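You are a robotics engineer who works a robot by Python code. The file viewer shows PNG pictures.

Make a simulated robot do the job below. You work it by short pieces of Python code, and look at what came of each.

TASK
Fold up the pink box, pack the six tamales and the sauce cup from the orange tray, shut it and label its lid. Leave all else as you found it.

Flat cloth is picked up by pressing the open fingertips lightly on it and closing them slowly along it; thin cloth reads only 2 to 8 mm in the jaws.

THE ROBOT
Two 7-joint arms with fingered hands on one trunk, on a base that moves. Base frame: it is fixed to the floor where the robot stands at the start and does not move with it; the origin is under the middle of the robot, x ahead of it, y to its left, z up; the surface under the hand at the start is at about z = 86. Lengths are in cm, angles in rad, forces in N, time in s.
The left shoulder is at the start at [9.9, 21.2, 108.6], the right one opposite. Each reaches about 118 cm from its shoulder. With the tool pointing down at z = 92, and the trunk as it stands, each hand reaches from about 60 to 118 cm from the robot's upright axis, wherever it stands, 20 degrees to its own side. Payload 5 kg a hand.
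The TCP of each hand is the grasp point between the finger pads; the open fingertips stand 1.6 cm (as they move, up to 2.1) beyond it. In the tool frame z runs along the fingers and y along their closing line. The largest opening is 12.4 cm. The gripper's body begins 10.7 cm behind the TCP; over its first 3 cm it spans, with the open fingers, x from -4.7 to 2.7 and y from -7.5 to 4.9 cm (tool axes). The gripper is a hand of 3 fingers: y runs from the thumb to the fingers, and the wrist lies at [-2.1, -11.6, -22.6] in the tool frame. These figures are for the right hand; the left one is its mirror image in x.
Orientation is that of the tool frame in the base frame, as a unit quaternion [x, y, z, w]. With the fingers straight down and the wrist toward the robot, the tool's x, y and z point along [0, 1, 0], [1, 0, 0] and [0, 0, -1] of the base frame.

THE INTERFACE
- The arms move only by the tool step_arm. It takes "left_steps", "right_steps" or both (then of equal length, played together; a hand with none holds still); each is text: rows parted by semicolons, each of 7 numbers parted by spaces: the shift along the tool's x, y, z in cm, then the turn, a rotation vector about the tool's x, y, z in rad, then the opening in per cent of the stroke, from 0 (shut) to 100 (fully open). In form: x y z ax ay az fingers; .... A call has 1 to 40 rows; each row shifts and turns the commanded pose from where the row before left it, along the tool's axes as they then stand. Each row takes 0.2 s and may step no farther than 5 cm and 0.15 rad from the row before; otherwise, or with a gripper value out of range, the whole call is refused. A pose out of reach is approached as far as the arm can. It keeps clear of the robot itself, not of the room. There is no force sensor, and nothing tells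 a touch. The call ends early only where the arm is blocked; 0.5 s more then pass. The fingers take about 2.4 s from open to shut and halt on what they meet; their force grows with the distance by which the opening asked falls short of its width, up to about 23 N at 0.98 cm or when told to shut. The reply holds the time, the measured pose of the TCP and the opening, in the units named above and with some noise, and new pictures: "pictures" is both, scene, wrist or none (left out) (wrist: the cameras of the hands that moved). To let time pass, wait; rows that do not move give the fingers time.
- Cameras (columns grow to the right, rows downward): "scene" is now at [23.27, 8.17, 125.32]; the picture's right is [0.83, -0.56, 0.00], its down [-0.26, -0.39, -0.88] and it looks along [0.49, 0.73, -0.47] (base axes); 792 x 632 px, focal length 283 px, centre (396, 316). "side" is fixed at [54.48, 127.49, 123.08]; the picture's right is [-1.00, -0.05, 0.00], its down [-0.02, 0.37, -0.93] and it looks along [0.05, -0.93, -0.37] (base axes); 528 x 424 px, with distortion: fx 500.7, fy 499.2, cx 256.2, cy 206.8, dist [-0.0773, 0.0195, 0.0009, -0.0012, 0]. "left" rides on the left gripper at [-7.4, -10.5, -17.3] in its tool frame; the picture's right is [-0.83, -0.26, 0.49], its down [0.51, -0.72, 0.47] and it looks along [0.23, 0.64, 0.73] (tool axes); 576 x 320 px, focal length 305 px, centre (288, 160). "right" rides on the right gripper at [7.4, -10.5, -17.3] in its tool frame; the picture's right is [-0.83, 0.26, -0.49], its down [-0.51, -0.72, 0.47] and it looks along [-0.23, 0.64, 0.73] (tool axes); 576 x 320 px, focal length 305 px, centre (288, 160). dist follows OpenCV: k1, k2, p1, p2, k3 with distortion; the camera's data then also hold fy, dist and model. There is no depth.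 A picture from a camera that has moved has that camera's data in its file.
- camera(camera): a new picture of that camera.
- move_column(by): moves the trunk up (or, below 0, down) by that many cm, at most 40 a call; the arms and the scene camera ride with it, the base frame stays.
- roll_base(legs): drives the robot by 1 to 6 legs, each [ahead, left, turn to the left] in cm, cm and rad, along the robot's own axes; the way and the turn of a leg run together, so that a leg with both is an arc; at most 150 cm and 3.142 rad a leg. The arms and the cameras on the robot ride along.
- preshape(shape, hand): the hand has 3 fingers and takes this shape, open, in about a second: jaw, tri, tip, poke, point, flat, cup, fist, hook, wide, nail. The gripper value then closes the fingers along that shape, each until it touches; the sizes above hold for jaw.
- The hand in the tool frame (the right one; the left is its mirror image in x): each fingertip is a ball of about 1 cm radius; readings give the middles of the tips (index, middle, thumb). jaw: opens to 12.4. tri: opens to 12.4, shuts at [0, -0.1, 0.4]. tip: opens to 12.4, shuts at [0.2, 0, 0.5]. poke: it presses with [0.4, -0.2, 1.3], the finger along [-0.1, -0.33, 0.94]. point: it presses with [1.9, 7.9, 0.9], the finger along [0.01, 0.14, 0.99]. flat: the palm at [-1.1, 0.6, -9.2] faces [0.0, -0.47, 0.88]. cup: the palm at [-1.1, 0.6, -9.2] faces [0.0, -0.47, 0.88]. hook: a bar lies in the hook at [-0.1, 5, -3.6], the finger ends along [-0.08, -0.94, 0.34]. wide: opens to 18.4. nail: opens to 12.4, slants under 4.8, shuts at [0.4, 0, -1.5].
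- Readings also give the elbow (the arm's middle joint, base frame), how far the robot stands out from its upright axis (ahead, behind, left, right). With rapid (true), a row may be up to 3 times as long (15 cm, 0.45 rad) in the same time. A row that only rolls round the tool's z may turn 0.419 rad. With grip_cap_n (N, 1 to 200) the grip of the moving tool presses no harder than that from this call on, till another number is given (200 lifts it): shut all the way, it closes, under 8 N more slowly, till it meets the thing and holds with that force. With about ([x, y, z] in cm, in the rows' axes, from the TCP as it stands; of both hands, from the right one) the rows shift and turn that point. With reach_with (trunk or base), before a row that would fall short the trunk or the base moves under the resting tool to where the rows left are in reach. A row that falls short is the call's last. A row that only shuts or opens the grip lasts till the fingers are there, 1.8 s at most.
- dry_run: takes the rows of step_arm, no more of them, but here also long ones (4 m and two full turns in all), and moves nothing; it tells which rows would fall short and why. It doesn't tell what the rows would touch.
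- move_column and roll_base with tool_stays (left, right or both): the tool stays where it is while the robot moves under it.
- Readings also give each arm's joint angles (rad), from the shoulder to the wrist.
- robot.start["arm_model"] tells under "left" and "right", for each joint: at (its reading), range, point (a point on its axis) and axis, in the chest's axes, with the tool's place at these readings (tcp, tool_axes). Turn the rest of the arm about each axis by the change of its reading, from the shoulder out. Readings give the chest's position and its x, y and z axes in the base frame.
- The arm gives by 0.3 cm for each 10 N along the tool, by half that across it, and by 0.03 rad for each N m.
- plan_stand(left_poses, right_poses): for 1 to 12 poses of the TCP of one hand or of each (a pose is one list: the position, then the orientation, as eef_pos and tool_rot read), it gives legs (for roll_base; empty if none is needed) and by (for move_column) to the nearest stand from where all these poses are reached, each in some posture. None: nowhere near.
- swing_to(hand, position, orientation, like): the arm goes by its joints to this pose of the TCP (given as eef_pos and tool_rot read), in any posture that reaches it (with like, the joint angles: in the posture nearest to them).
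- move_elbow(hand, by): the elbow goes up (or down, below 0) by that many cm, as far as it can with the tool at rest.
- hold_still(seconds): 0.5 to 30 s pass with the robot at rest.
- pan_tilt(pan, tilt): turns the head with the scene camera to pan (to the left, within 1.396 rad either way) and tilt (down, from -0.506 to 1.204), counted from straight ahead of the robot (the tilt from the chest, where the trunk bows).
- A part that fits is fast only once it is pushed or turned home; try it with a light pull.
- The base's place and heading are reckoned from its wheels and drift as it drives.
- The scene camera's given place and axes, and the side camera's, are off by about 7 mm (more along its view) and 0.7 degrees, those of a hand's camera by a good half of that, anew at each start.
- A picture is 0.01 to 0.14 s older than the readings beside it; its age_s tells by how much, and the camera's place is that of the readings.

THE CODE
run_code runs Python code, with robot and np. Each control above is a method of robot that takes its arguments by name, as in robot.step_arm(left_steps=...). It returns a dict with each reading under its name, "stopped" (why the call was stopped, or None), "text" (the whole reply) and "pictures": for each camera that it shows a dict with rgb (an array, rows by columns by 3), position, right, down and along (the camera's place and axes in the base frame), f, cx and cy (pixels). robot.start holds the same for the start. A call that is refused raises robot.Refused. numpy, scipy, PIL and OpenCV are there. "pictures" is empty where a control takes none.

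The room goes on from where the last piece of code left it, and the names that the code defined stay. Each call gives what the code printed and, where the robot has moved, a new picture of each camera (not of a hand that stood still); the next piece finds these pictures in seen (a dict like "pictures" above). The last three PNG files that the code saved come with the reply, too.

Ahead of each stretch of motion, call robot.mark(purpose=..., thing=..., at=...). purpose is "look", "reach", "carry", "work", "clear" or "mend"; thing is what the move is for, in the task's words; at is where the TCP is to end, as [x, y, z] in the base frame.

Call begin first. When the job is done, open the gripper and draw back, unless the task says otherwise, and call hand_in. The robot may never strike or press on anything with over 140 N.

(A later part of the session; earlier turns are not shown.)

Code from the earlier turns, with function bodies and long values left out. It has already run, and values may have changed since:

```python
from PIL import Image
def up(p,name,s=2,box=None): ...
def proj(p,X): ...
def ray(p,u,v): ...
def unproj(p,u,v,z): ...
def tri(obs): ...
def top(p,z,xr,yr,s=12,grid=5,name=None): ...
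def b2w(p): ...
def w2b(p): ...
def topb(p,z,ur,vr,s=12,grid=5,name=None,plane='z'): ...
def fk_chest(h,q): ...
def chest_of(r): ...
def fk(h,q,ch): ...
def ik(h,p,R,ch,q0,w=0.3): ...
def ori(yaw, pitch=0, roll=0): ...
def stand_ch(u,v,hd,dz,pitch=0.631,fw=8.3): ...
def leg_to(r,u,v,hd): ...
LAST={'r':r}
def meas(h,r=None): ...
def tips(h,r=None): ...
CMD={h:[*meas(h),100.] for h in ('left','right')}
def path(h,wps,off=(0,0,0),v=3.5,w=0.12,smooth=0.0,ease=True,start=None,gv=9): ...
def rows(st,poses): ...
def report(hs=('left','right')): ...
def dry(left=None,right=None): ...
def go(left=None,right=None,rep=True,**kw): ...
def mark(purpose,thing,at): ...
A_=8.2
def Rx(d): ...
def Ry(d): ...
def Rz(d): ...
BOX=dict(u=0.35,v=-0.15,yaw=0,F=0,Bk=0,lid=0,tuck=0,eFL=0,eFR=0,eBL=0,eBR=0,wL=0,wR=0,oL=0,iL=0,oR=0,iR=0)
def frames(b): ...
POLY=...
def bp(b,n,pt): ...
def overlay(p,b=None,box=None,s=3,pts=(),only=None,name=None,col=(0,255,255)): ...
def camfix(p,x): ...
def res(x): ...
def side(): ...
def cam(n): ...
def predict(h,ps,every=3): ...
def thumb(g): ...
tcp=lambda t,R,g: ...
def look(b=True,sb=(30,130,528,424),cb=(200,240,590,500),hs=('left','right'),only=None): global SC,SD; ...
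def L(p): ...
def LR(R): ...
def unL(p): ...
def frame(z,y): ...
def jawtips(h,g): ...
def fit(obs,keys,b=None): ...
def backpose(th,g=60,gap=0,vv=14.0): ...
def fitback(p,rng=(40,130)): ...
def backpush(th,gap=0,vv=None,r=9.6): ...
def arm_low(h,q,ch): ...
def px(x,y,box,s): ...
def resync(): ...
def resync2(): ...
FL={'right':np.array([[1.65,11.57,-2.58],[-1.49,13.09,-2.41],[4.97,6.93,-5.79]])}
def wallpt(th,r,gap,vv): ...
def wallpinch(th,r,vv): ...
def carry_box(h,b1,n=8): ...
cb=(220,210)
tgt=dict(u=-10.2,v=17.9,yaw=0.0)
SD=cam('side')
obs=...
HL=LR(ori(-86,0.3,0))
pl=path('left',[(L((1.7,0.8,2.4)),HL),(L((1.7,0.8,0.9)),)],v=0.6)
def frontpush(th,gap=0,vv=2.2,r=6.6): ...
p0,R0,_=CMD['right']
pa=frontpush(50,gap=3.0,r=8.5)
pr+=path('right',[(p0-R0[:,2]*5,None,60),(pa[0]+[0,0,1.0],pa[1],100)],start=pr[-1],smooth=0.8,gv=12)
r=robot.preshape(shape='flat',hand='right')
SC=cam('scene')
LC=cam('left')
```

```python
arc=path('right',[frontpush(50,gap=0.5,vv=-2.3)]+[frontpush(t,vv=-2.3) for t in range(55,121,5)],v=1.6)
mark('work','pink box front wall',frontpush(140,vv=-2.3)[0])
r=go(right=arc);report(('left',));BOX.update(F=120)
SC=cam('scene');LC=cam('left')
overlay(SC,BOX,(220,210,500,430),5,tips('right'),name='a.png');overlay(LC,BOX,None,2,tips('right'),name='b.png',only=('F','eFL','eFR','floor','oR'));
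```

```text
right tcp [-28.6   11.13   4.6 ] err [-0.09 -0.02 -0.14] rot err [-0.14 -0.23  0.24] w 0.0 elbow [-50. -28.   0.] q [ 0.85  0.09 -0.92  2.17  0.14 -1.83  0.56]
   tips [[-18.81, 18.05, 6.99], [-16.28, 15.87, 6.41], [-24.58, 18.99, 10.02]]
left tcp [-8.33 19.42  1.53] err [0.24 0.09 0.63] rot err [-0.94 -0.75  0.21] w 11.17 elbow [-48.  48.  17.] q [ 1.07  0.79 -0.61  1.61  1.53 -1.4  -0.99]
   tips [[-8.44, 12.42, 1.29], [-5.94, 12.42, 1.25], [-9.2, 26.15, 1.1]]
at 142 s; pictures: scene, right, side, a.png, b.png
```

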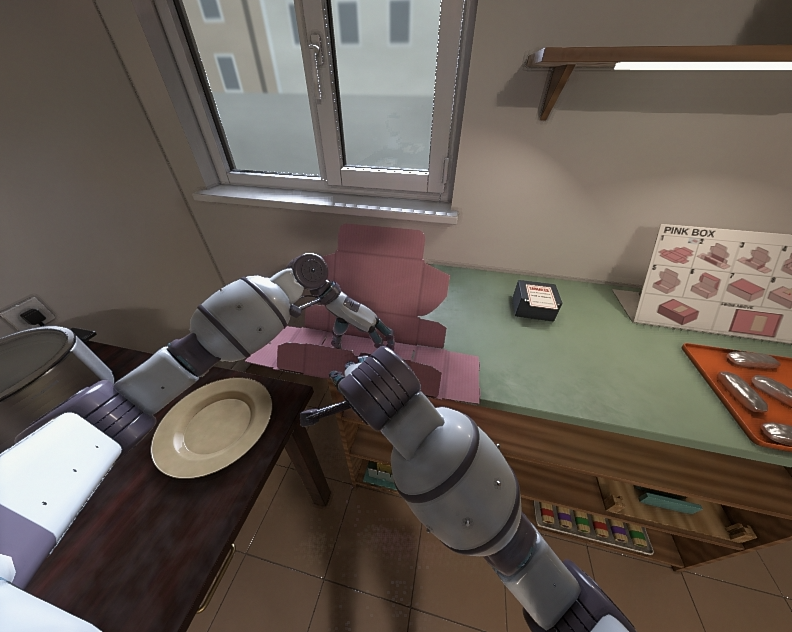

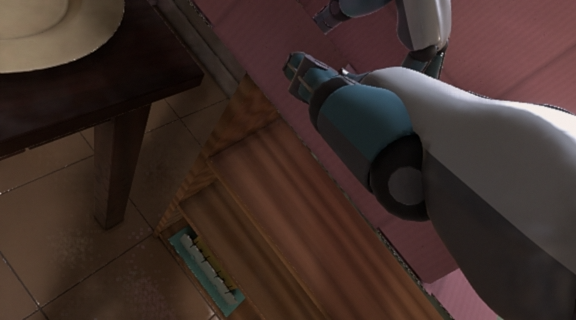

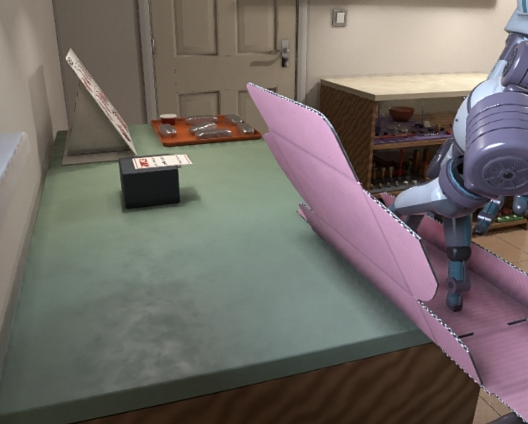

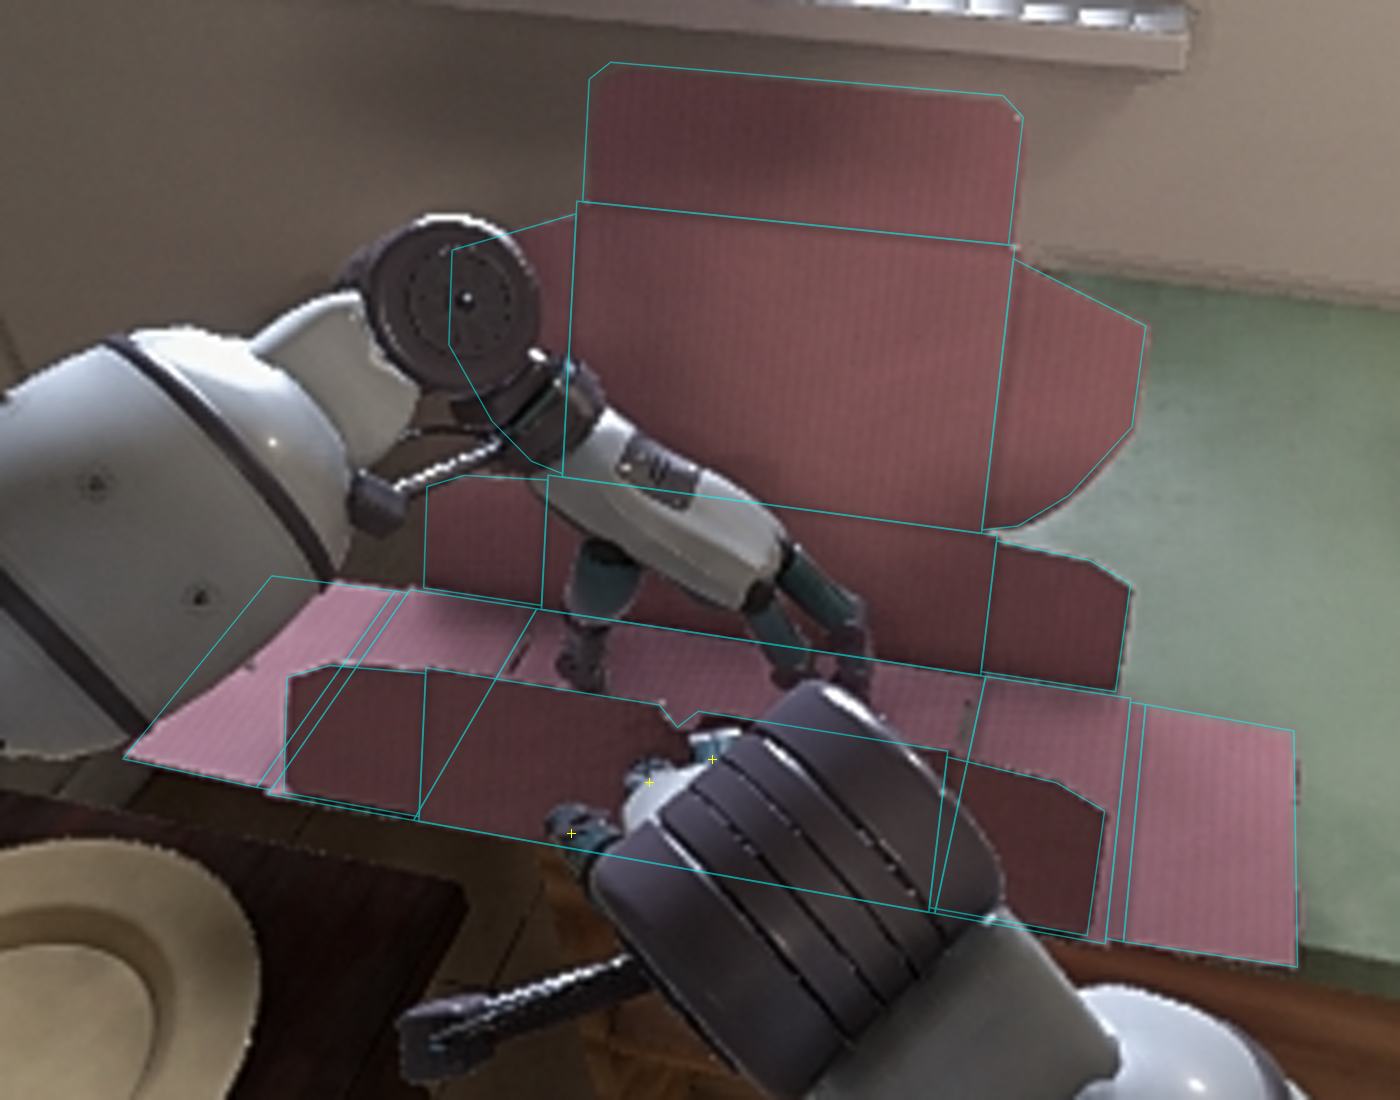

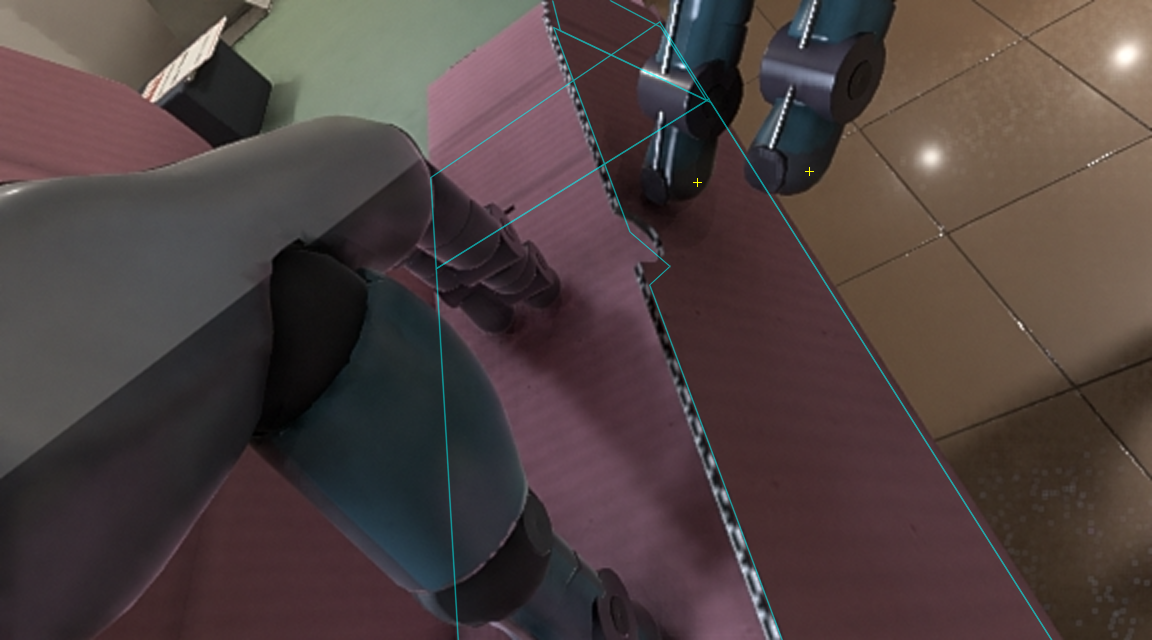

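```python
arc=path('right',[frontpush(t,vv=-2.3) for t in (125,130,135,141)],v=1.0)
r=go(right=arc+[arc[-1]]*6)
LC1=cam('left')
def earframe(fb,side_,th,phi):
    # fb: -1 front, +1 back; side_: +1 left, -1 right (box coordinates)
    t=np.radians(th);f=np.radians(phi);a=np.array([fb*np.cos(t),0,np.sin(t)]);n=np.array([-fb*np.sin(t),0,np.cos(t)]);o=np.array([0,side_,0.])
    return np.array([fb*A_,side_*13.45,0.15]),a,o*np.cos(f)+n*np.sin(f),-o*np.sin(f)+n*np.cos(f)
def earF(phi,th,gap=0,h='right',s=6.0,hh=3.8):
    sg=-1 if h=='right' else 1
    o,a,d,m=earframe(-1,sg,th,phi);R=ori(-sg*np.interp(phi,[0,60,115],[35,62,95]),4)
    return L(o+a*hh+d*s-m*(1.3+gap)-R@FL[h][1]),LR(R),100
pr=path('right',[frontpush(t,vv=-2.3) for t in range(135,59,-15)]+[frontpush(56,vv=-6,gap=1.0,r=5.5),earF(0,60,gap=2.0)],v=2.4,smooth=0.4)
predict('right',pr,4)
mark('reach','pink box front right ear',pr[-1][0])
r=go(right=pr);BOX.update(F=68)
SC=cam('scene');LC=cam('left')
overlay(SC,BOX,(220,210,500,430),5,tips('right'),name='a.png');Image.fromarray(np.hstack([overlay(LC1,dict(BOX,F=141),None,1.5,only=('F','eFL','eFR','floor','oR')),overlay(LC,BOX,None,1.5,tips('right'),only=('F','eFL','eFR','floor','oR'))])).save('b.png')
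```

```text
right tcp [-26.41  11.32   4.59] err [0.04 0.11 0.34] rot err [ 0.55 -1.75  0.11] w 0.0 elbow [-44. -31.   4.] q [ 0.98  0.15 -0.99  2.11  0.27 -1.8   0.68]
   tips [[-16.62, 18.25, 6.5], [-13.71, 16.18, 6.19], [-22.25, 19.24, 9.82]]
0 [-27.2  11.2   4.4] [ 0.97  0.15 -0.99  2.12  0.28 -1.81  0.69] e 0.00 m 0.20 bulb,elb,wr [-37.  -6.  20.] [-45. -31.   4.] [-35.   5.  28.]
4 [-34.3  10.9   1.7] [ 0.84  0.25 -1.15  2.3   0.   -1.68  0.78] e 0.00 m 0.21 bulb,elb,wr [-47.  -9.  15.] [-51. -35.   1.] [-46.   3.  23.]
8 [-34.6   3.   -0.8] [ 0.79  0.47 -1.11  2.39  0.08 -1.52  0.76] e 0.00 m 0.12 bulb,elb,wr [-48. -18.  14.] [-54. -45.   2.] [-46.  -6.  20.]
12 [-33.7  -5.8  -1.4] [ 0.79  0.72 -1.01  2.44  0.3  -1.33  0.67] e 0.00 m 0.07 bulb,elb,wr [-47. -28.  16.] [-56. -56.   8.] [-43. -15.  20.]
14 [-33.5  -8.2  -1.5] [ 0.79  0.79 -0.99  2.44  0.36 -1.27  0.64] e 0.00 m 0.07 bulb,elb,wr [-46. -31.  16.] [-57. -59.  10.] [-43. -18.  20.]
right tcp [-33.69  -8.23  -1.39] err [-0.2  -0.06  0.14] rot err [ 0.07 -0.03 -0.19] w 0.0 elbow [-56. -59.  11.] q [ 0.83  0.81 -1.03  2.45  0.36 -1.27  0.68]
   tips [[-25.43, 0.05, 2.29], [-22.7, -1.75, 1.56], [-31.62, -0.14, 4.92]]
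at 151 s; pictures: scene, right, side, a.png, b.png
```

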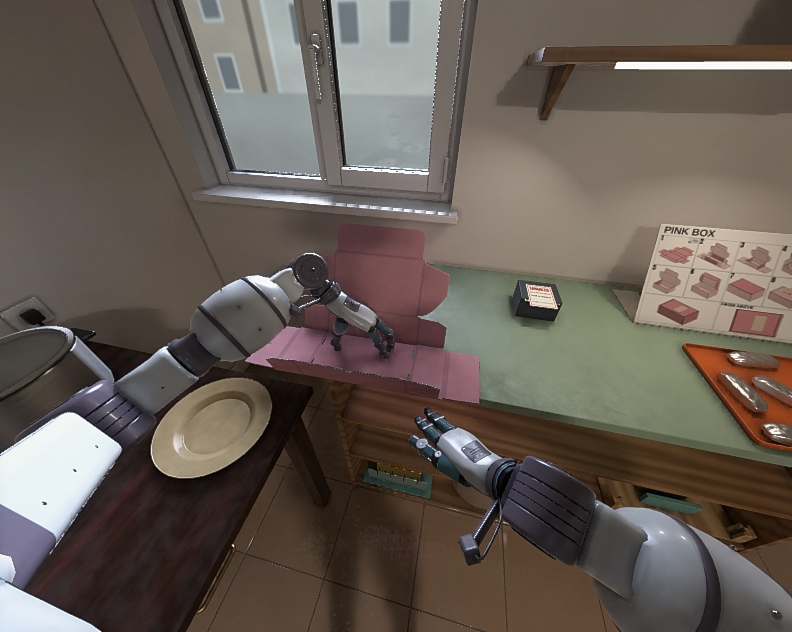

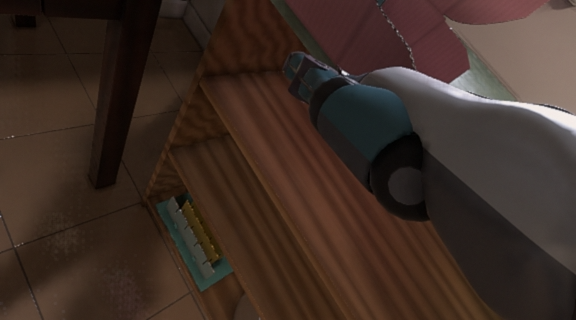

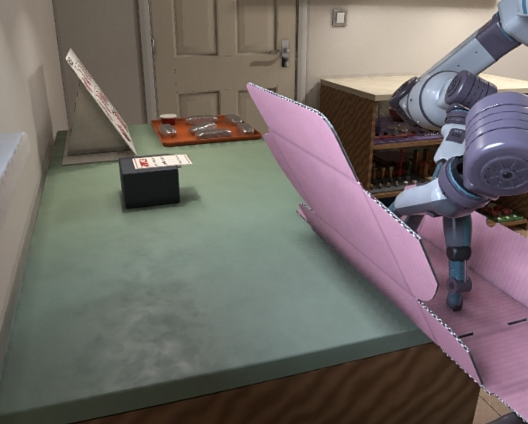

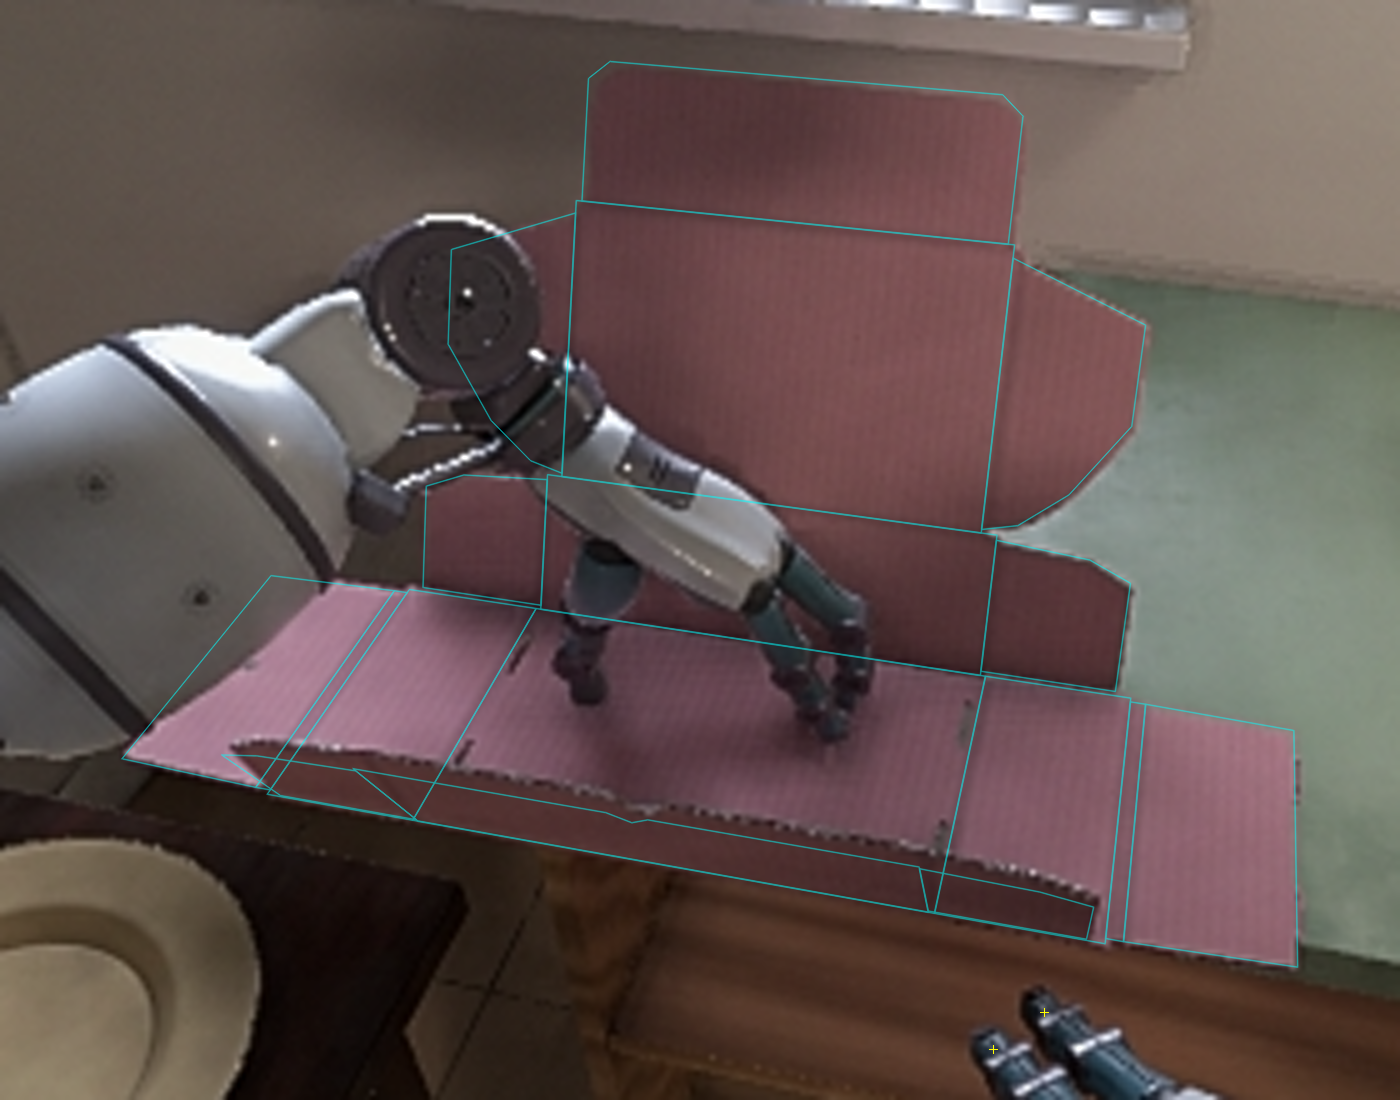

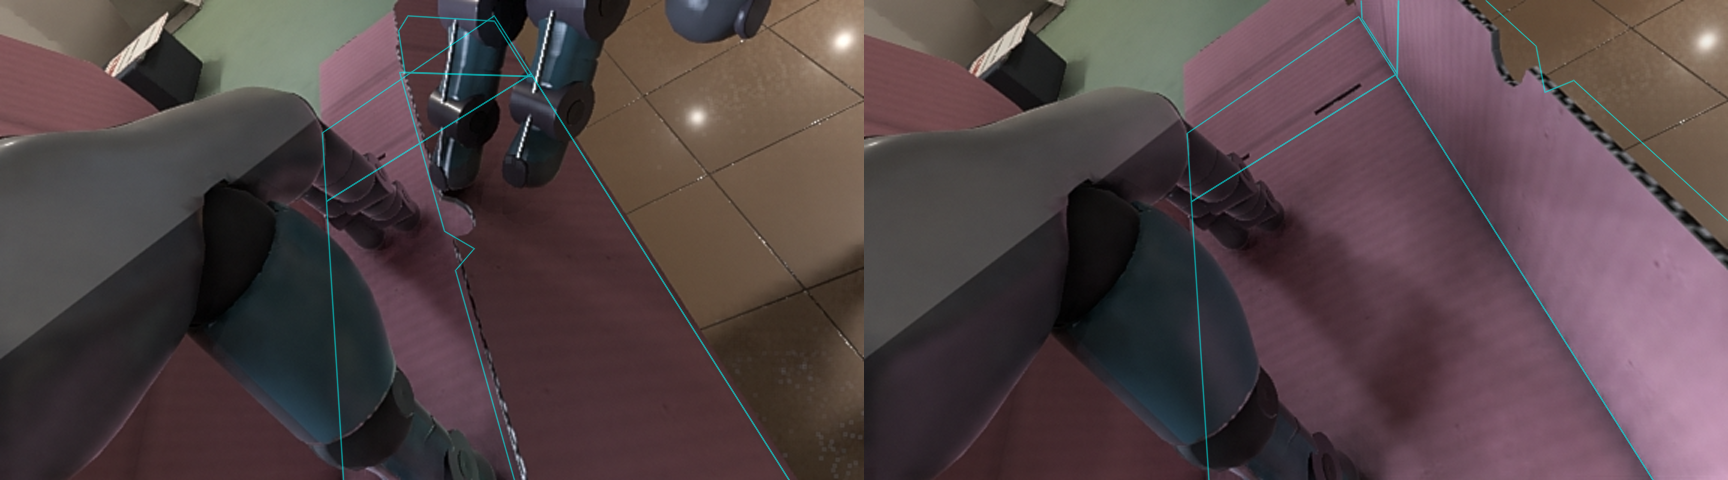

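```python
print(POLY)
BOX['F']=75
look(cb=(220,210,500,430),sb=(180,30,528,424))
```

```text
{'floor': [(-8.2, -13.75), (8.2, -13.75), (8.2, 13.75), (-8.2, 13.75)], 'F': [(0, -13.45), (-8.3, -13.45), (-8.3, -1), (-7.300000000000001, 0), (-8.3, 1), (-8.3, 13.45), (0, 13.45)], 'Bk': [(0, -13.45), (8.3, -13.45), (8.3, 13.45), (0, 13.45)], 'lid': [(0, -12.55), (16, -12.55), (16, 12.55), (0, 12.55)], 'tuck': [(0, -12.2), (6.7, -12.2), (7.7, -11), (7.7, 11), (6.7, 12.2), (0, 12.2)], 'eBL': [(0.25, 0), (0.25, 7.7), (6.6, 7.7), (7.6, 5.3), (8, 0)], 'eFL': [(-0.25, 0), (-0.25, 7.7), (-6.6, 7.7), (-7.6, 5.3), (-8, 0)], 'wL': [(0.2, 0), (0.7, 2), (2.8, 4.6), (7, 7.5), (12.5, 7.5), (15.3, 0)], 'oL': [(-8.2, 0), (8.2, 0), (8.2, 8.3), (-8.2, 8.3)], 'sL': [(-7.9, 0), (7.9, 0), (7.9, 0.85), (-7.9, 0.85)], 'iL': [(-7.9, 0), (7.9, 0), (7.6, 8.15), (-7.6, 8.15)], 'eBR': [(0.25, 0), (0.25, -7.7), (6.6, -7.7), (7.6, -5.3), (8, 0)], 'eFR': [(-0.25, 0), (-0.25, -7.7), (-6.6, -7.7), (-7.6, -5.3), (-8, 0)], 'wR': [(0.2, 0), (0.7, -2), (2.8, -4.6), (7, -7.5), (12.5, -7.5), (15.3, 0)], 'oR': [(-8.2, 0), (8.2, 0), (8.2, -8.3), (-8.2, -8.3)], 'sR': [(-7.9, 0), (7.9, 0), (7.9, -0.85), (-7.9, -0.85)], 'iR': [(-7.9, 0), (7.9, 0), (7.6, -8.15), (-7.6, -8.15)]}
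at 153 s; pictures: a.png, b.png
```

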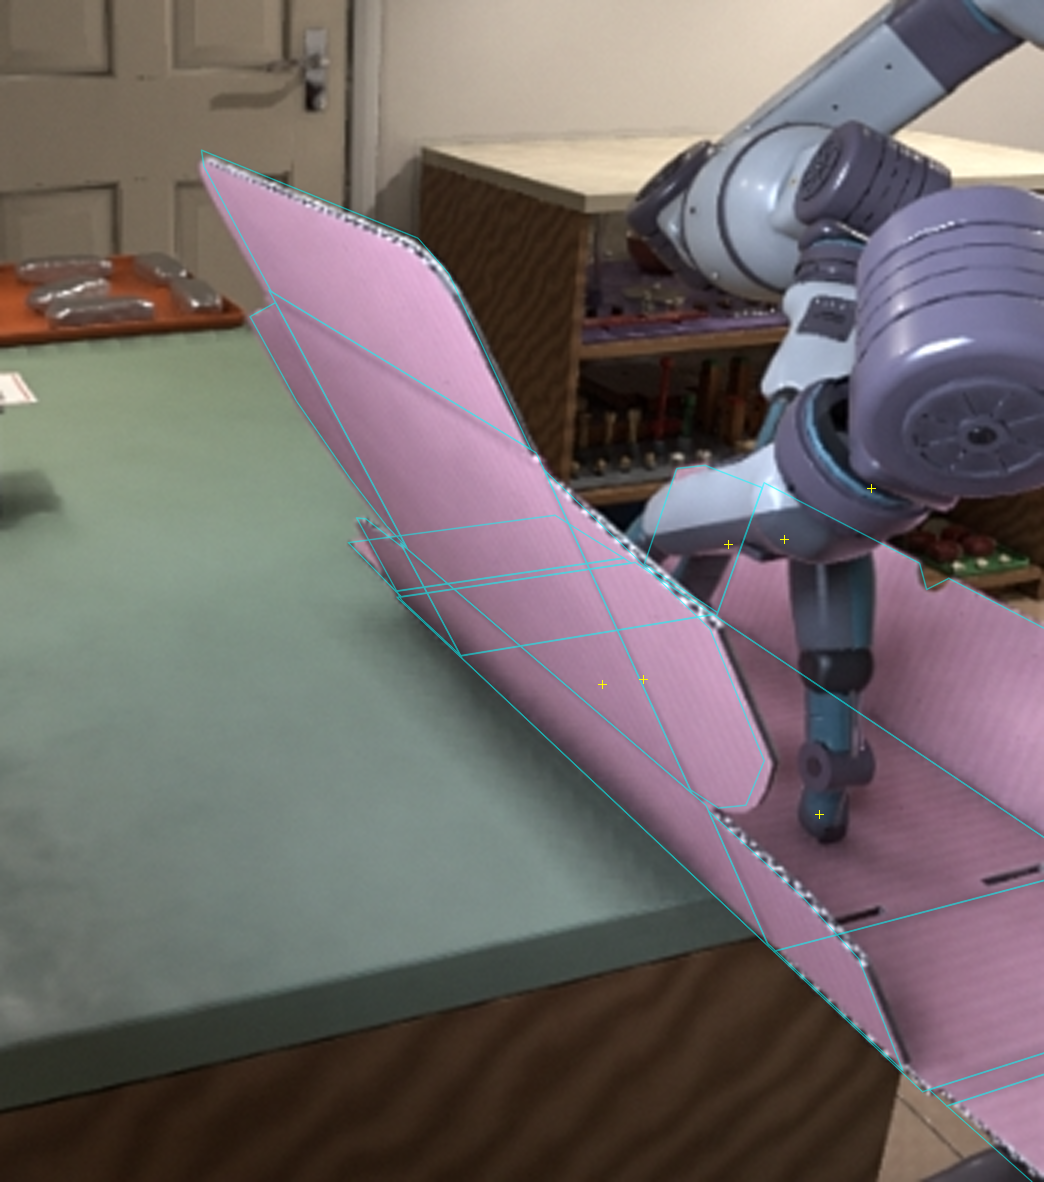

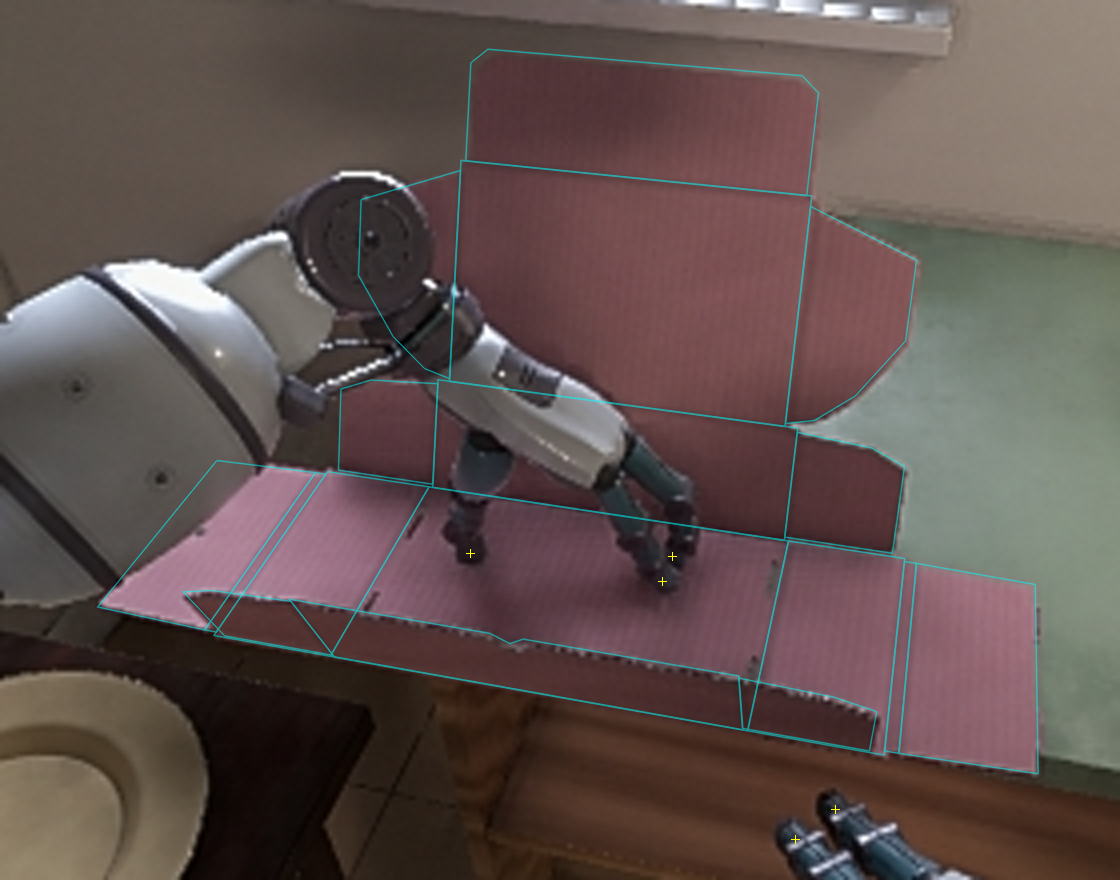

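```python
wp=[earF(p,np.interp(p,[0,30,90],[75,79,76])) for p in (0,15,30,45,60,75,90,105,115)]
ps=path('right',wp,v=2.5,w=0.10,smooth=0.3)
print(len(ps))
for p,R,g in ps[::2]:
    print([unL(p+R@t).round(1).tolist() for t in FL['right']])
predict('right',ps)
dry(right=ps)
report()
```

```text
14
[[-15.3, -17.8, 2.3], [-12.3, -19.5, 2.3], [-21.2, -17.8, 5.2]]
[[-12.5, -18.1, 3.8], [-9.3, -19.5, 3.8], [-18.4, -18.6, 6.7]]
[[-10.1, -18.3, 4.4], [-6.7, -19.1, 4.3], [-15.7, -19.9, 7.3]]
[[-8.2, -17.5, 4.9], [-4.7, -17.6, 4.8], [-13.4, -20.2, 7.8]]
[[-7.1, -16.5, 5.2], [-3.7, -16.0, 5.1], [-11.7, -20.1, 8.1]]
[[-6.5, -15.2, 5.4], [-3.2, -14.1, 5.3], [-10.4, -19.7, 8.2]]
[[-6.3, -14.1, 5.4], [-3.3, -12.4, 5.3], [-9.4, -19.1, 8.2]]
0 [-32.8  -8.1  -1.1] [ 0.84  0.8  -1.03  2.44  0.38 -1.26  0.67] e 0.00 m 0.07 bulb,elb,wr [-45. -31.  17.] [-55. -59.  11.] [-42. -18.  21.]
3 [-27.2  -9.8   0.8] [ 0.97  0.86 -1.    2.32  0.68 -1.12  0.43] e 0.00 m 0.19 bulb,elb,wr [-39. -34.  20.] [-52. -61.  15.] [-35. -21.  22.]
6 [-21.2 -10.3   1.5] [ 1.12  0.84 -1.02  2.12  1.07 -1.01 -0.04] e 0.00 m 0.39 bulb,elb,wr [-31. -35.  21.] [-48. -60.  18.] [-25. -23.  23.]
9 [-16.6  -9.2   1.9] [ 1.22  0.75 -1.03  1.91  1.39 -1.07 -0.49] e 0.00 m 0.60 bulb,elb,wr [-24. -34.  22.] [-44. -57.  19.] [-17. -22.  24.]
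12 [-13.2  -7.1   2. ] [ 1.29  0.63 -1.04  1.72  1.56 -1.21 -0.82] e 0.00 m 0.80 bulb,elb,wr [-18. -31.  22.] [-40. -52.  19.] [-10. -20.  24.]
13 [-12.8  -6.7   2. ] [ 1.3   0.61 -1.04  1.69  1.58 -1.23 -0.86] e 0.00 m 0.78 bulb,elb,wr [-18. -30.  22.] [-39. -52.  19.] [ -9. -19.  24.]
right 14 every row is in reach
right fingertips at the last pose, as now bent (base frame): [[32.7, 47.0, 91.7], [35.0, 49.4, 90.8], [31.8, 41.0, 94.2]]
left tcp [-8.32 19.4   1.5 ] err [0.24 0.07 0.6 ] rot err [-0.92 -0.52  0.21] w 11.05 elbow [-48.  48.  17.] q [ 1.07  0.79 -0.61  1.61  1.53 -1.4  -0.99]
   tips [[-8.44, 12.39, 1.26], [-6.06, 12.38, 1.31], [-9.21, 26.14, 1.26]]
right tcp [-33.69  -8.23  -1.39] err [-0.2  -0.06  0.14] rot err [ 0.07 -0.03 -0.19] w 0.0 elbow [-56. -59.  11.] q [ 0.83  0.81 -1.03  2.45  0.36 -1.27  0.68]
   tips [[-25.43, 0.05, 2.29], [-22.7, -1.75, 1.56], [-31.62, -0.14, 4.92]]
at 155 s; pictures: scene, side
```

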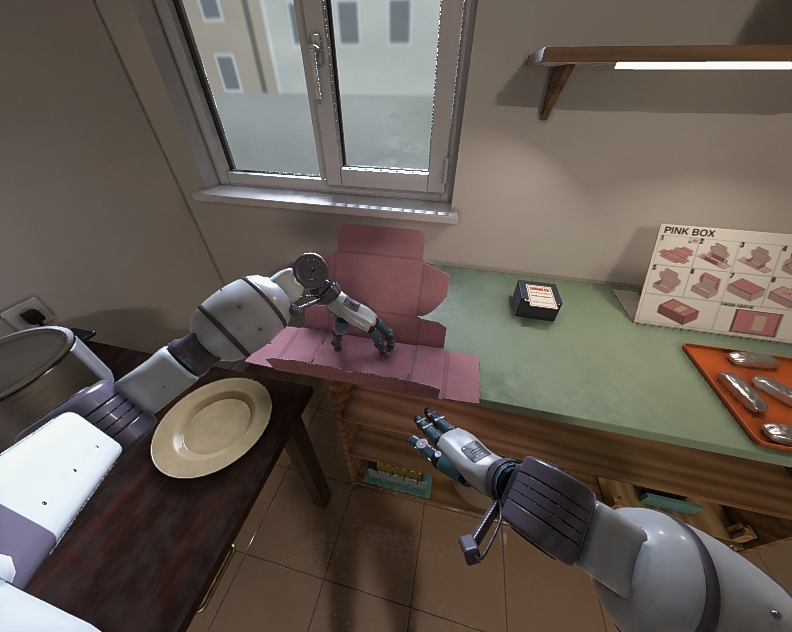

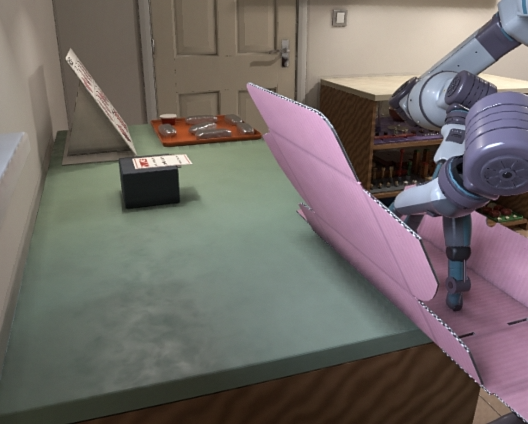

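```python
mark('work','pink box: fold the front-right ear inward',ps[-1][0])
go(right=ps)
BOX['eFR']=115
look(cb=(220,210,500,430),sb=(180,30,528,424))
```

```text
right tcp [-13.07  -6.84   1.93] err [-0.24 -0.11 -0.04] rot err [ 0.31 -0.36 -0.19] w 0.0 elbow [-39. -52.  20.] q [ 1.33  0.64 -1.09  1.7   1.61 -1.19 -0.86]
   tips [[-16.09, 4.42, 5.66], [-13.23, 6.04, 5.19], [-19.09, -1.03, 8.23]]
at 158 s; pictures: scene, right, side, a.png, b.png
```

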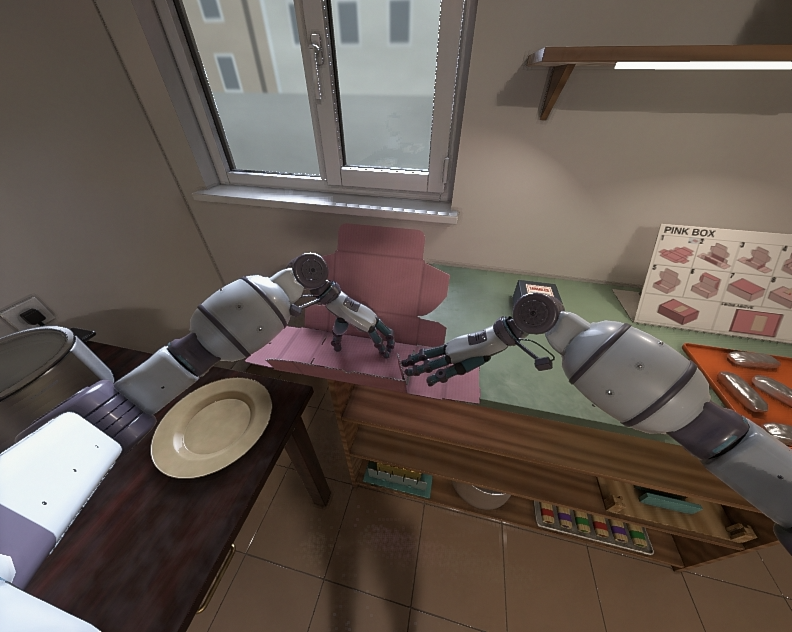

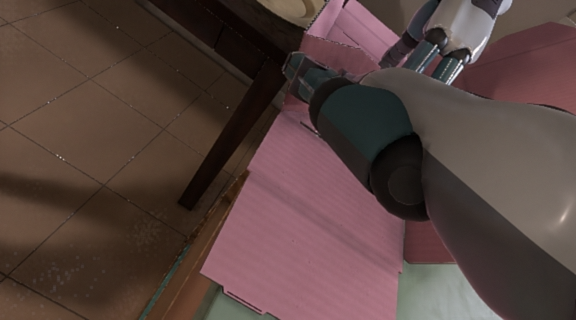

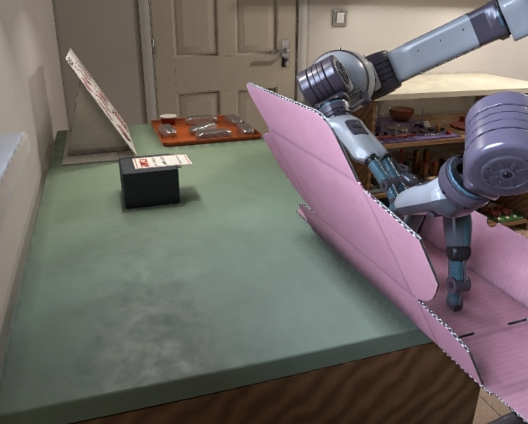

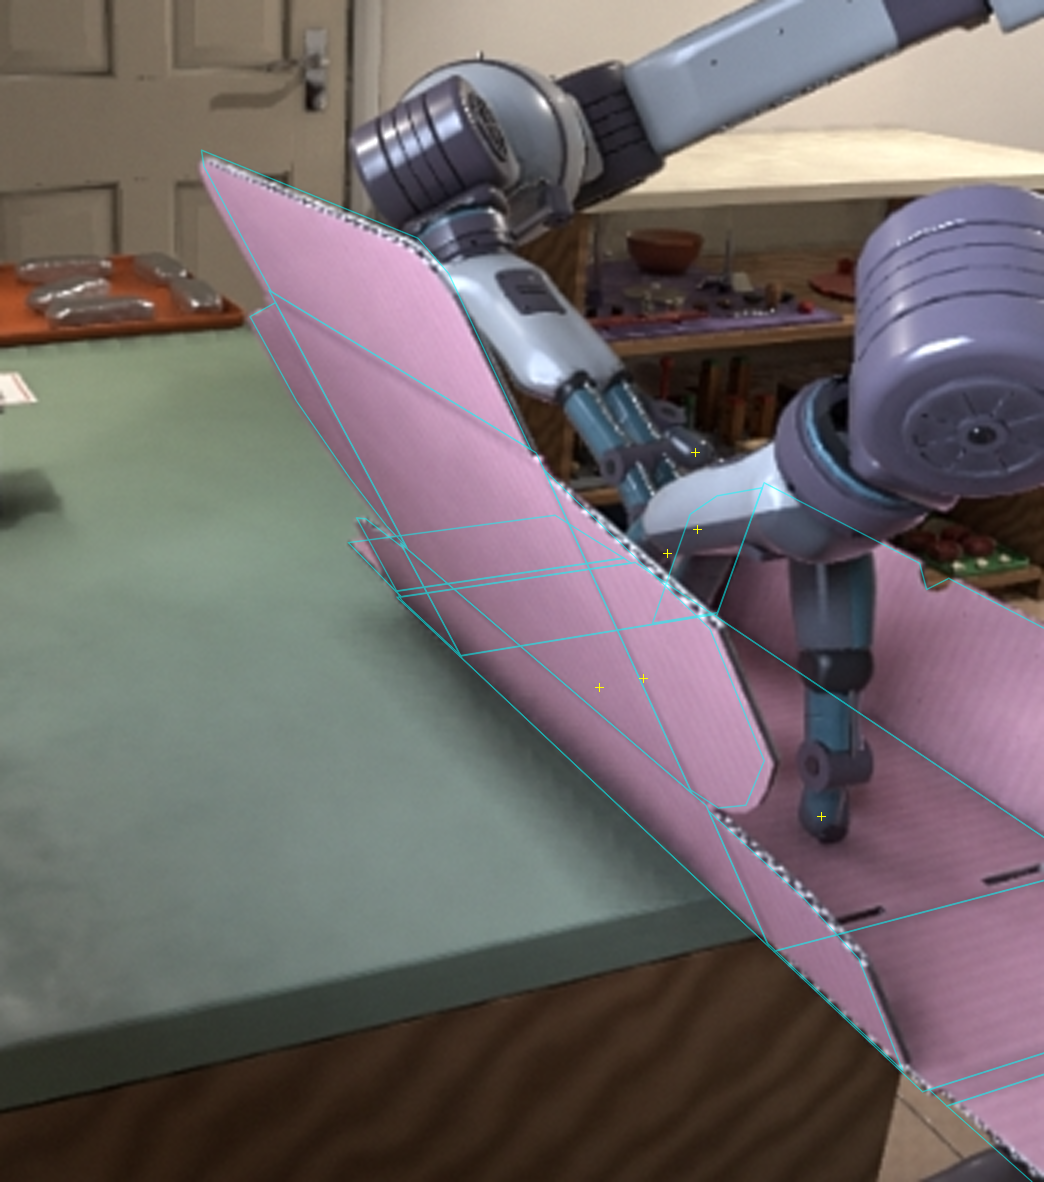

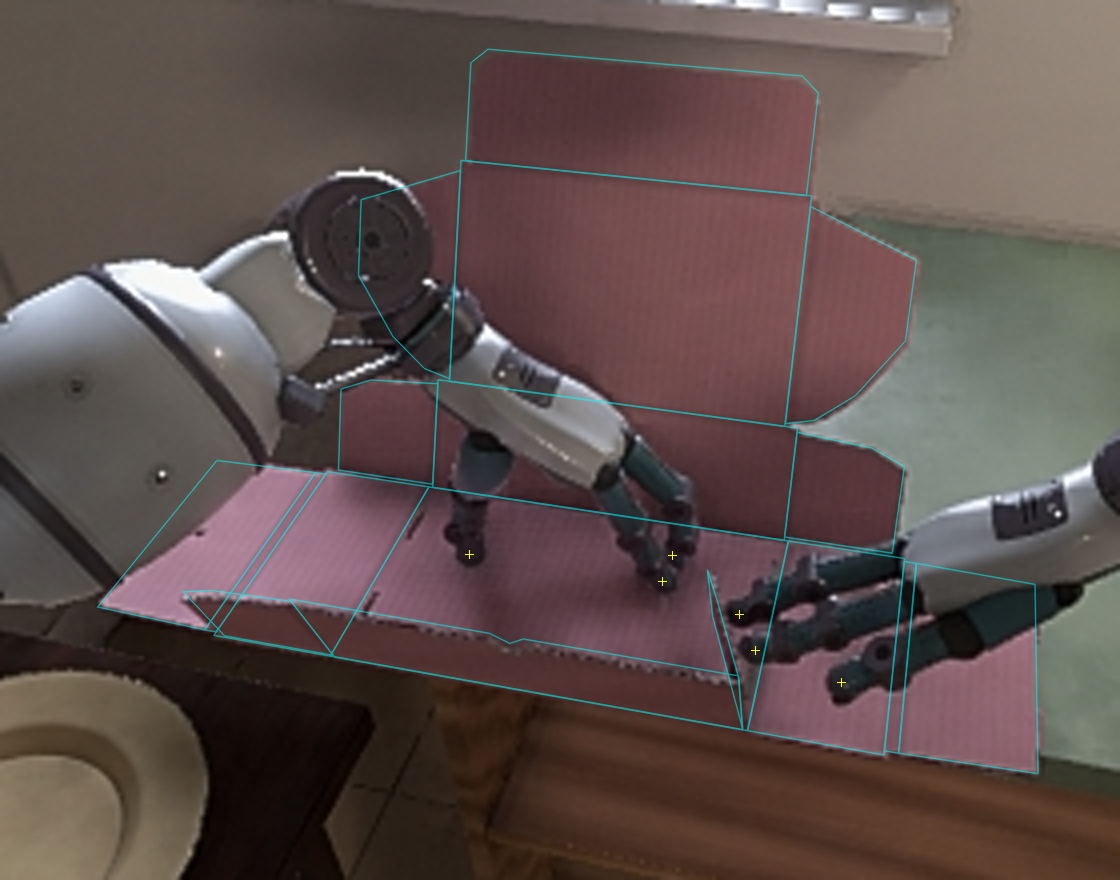

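```python
def earB(phi,th,gap=0,h='right',hh=3.8,yaws=(105,100,92)):
    sg=-1 if h=='right' else 1
    o,a,d,m=earframe(1,sg,th,phi);R=ori(-sg*np.interp(phi,[0,60,115],yaws),4)
    s=np.interp(phi,[0,50,115],[6.0,6.3,8.0])
    T=FL[h][:2]@R.T
    p=o+a*hh+d*s-T[0]
    dist=((p+T-o)@(-m)).min();p=p-m*(1.3+gap-dist)
    return L(p),LR(R),100
def at_tip(h,i,pl,R,g=100,T=None):
    T=FL[h] if T is None else T
    return L(np.array(pl,float)-R@T[i]),LR(R),g
w1=[at_tip('right',1,(-2.8,-20.5,5.2),ori(96,4)),at_tip('right',0,(4,-26.8,4.2),ori(101,4)),at_tip('right',0,(12.3,-26.8,2.9),ori(105,4)),earB(0,61.5,gap=1.0)]
ps1=path('right',w1,v=3.2,smooth=0.5)
for p,R,g in ps1: print([unL(p+R@t).round(1).tolist() for t in FL['right']])
w2=[earB(p,np.interp(p,[0,30,90],[61.5,65,63])) for p in (0,15,30,45,60,75,90,105,118)]
ps2=path('right',w2,v=2.2,smooth=0.3,start=ps1[-1])
print()
for p,R,g in ps2: print([unL(p+R@t).round(1).tolist() for t in FL['right']])
predict('right',ps1+ps2,4)
dry(right=ps1+ps2)
```

```text
[[-6.2, -14.9, 5.3], [-3.2, -13.1, 5.3], [-9.1, -20.1, 8.2]]
[[-6.1, -17.1, 5.3], [-3.1, -15.2, 5.3], [-9.0, -22.2, 8.2]]
[[-5.9, -20.0, 5.3], [-2.9, -18.2, 5.2], [-8.7, -25.2, 8.2]]
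[[-4.8, -22.4, 5.2], [-1.9, -20.6, 5.1], [-7.6, -27.6, 8.0]]
[[-2.6, -23.8, 4.9], [0.3, -21.9, 4.9], [-5.2, -29.0, 7.8]]
[[-0.0, -25.0, 4.6], [2.8, -23.0, 4.6], [-2.5, -30.3, 7.5]]
[[2.5, -26.1, 4.4], [5.4, -24.0, 4.3], [0.1, -31.4, 7.2]]
[[5.2, -26.7, 4.0], [7.9, -24.6, 3.9], [2.9, -32.1, 6.9]]
[[7.9, -26.8, 3.6], [10.6, -24.6, 3.5], [5.7, -32.3, 6.5]]
[[10.5, -26.7, 3.2], [13.2, -24.4, 3.1], [8.5, -32.2, 6.0]]
[[12.0, -25.4, 2.8], [14.7, -23.1, 2.8], [10.1, -31.0, 5.7]]
[[12.1, -22.6, 2.6], [14.8, -20.3, 2.5], [10.2, -28.2, 5.5]]
[[12.1, -20.5, 2.5], [14.7, -18.2, 2.4], [10.1, -26.0, 5.3]]
[[12.0, -19.4, 2.4], [14.7, -17.2, 2.3], [10.1, -25.0, 5.3]]

[[11.4, -19.5, 2.7], [14.1, -17.2, 2.6], [9.5, -25.0, 5.6]]
[[10.3, -19.6, 3.3], [13.0, -17.3, 3.2], [8.3, -25.1, 6.2]]
[[8.8, -19.5, 4.1], [11.5, -17.3, 4.0], [6.7, -25.0, 7.0]]
[[7.3, -19.1, 4.8], [10.0, -16.9, 4.7], [5.0, -24.5, 7.7]]
[[5.8, -18.4, 5.5], [8.6, -16.3, 5.5], [3.4, -23.8, 8.4]]
[[4.6, -17.7, 6.2], [7.5, -15.7, 6.1], [1.9, -22.9, 9.1]]
[[3.4, -16.6, 6.8], [6.4, -14.7, 6.8], [0.6, -21.7, 9.7]]
[[2.6, -15.1, 7.3], [5.6, -13.4, 7.2], [-0.4, -20.2, 10.2]]
[[2.1, -13.9, 7.5], [5.2, -12.2, 7.5], [-1.0, -18.9, 10.4]]
[[1.9, -13.3, 7.6], [5.0, -11.6, 7.5], [-1.2, -18.2, 10.5]]
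0 [-12.7  -7.8   2. ] [ 1.34  0.64 -1.08  1.69  1.62 -1.2  -0.88] e 0.00 m 0.80 bulb,elb,wr [-18. -31.  22.] [-39. -53.  20.] [ -9. -21.  24.]
4 [ -8.2 -16.3   1.5] [ 1.35  0.69 -1.04  1.53  1.73 -1.3  -1.11] e 0.00 m 0.71 bulb,elb,wr [-14. -38.  22.] [-40. -55.  21.] [ -4. -29.  23.]
8 [  3.4 -18.5   0.2] [ 1.49  0.48 -1.05  1.01  1.77 -1.47 -1.45] e 0.00 m 0.54 bulb,elb,wr [ -4. -36.  22.] [-33. -46.  24.] [  9. -31.  22.]
12 [  7.7 -11.9  -0.9] [ 1.56  0.27 -1.07  0.71  1.75 -1.48 -1.57] e 0.00 m 0.52 bulb,elb,wr [  1. -29.  22.] [-29. -36.  26.] [ 14. -24.  21.]
16 [  4.  -11.2   0.7] [ 1.51  0.38 -1.07  0.99  1.75 -1.43 -1.39] e 0.00 m 0.58 bulb,elb,wr [ -3. -30.  22.] [-31. -42.  24.] [ 10. -23.  22.]
20 [-2.8 -9.   3.4] [ 1.44  0.52 -1.06  1.37  1.69 -1.3  -1.06] e 0.00 m 0.71 bulb,elb,wr [ -9. -31.  24.] [-34. -48.  22.] [  1. -22.  25.]
23 [-5.2 -5.9  4.2] [ 1.42  0.53 -1.08  1.49  1.63 -1.23 -0.9 ] e 0.00 m 0.77 bulb,elb,wr [-12. -29.  24.] [-35. -48.  22.] [ -2. -19.  26.]
right 24 every row is in reach
right fingertips at the last pose, as now bent (base frame): [[40.1, 50.7, 94.0], [42.5, 53.2, 93.7], [38.9, 44.7, 96.5]]
at 160 s; pictures: scene, side
```

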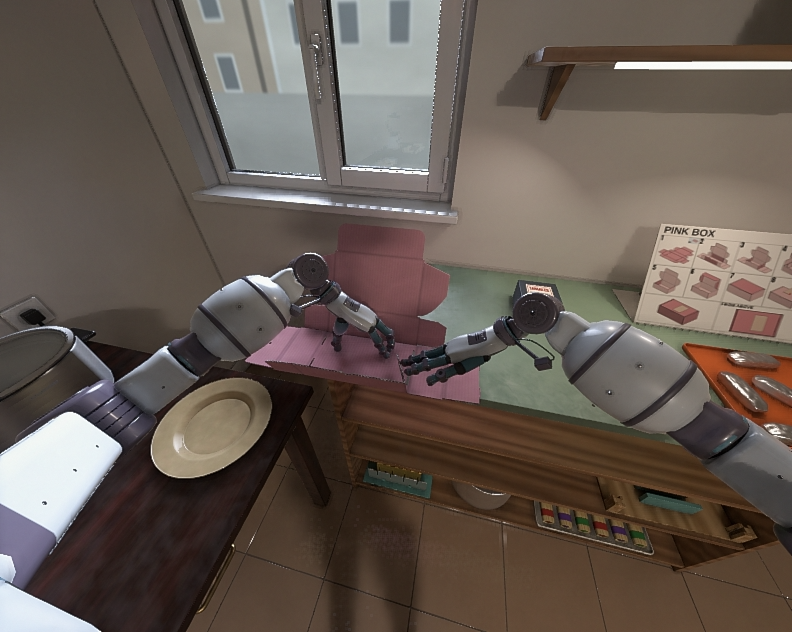

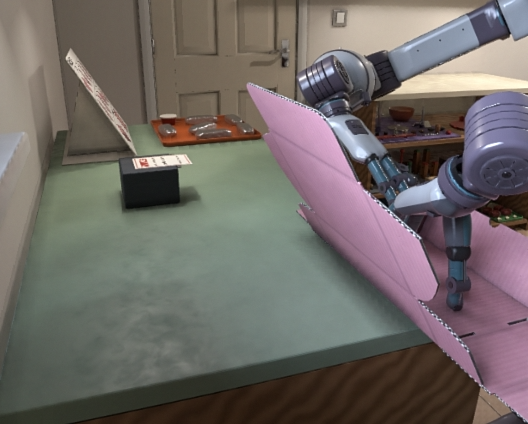

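```python
w2=[earB(p,np.interp(p,[0,30,90],[61.5,65,63])) for p in (0,15,30,45,60,75,90,103,114)]
ps2=path('right',w2,v=2.2,smooth=0.3,start=ps1[-1])
mark('reach','pink box: back-right ear',ps1[-1][0])
go(right=ps1,rep=False)
mark('work','pink box: fold the back-right ear inward',ps2[-1][0])
go(right=ps2)
BOX['eFR']=57;BOX['eBR']=114
look(cb=(280,260,520,430),sb=(280,100,528,380))
```

```text
right tcp [-5.34 -6.5   4.29] err [-0.26 -0.07  0.1 ] rot err [ 0.07 -0.25  0.08] w 0.0 elbow [-35. -49.  22.] q [ 1.43  0.55 -1.08  1.49  1.64 -1.23 -0.91]
   tips [[-7.82, 4.88, 8.14], [-4.99, 6.56, 7.77], [-11.08, -0.39, 10.57]]
at 166 s; pictures: scene, right, side, a.png, b.png
```

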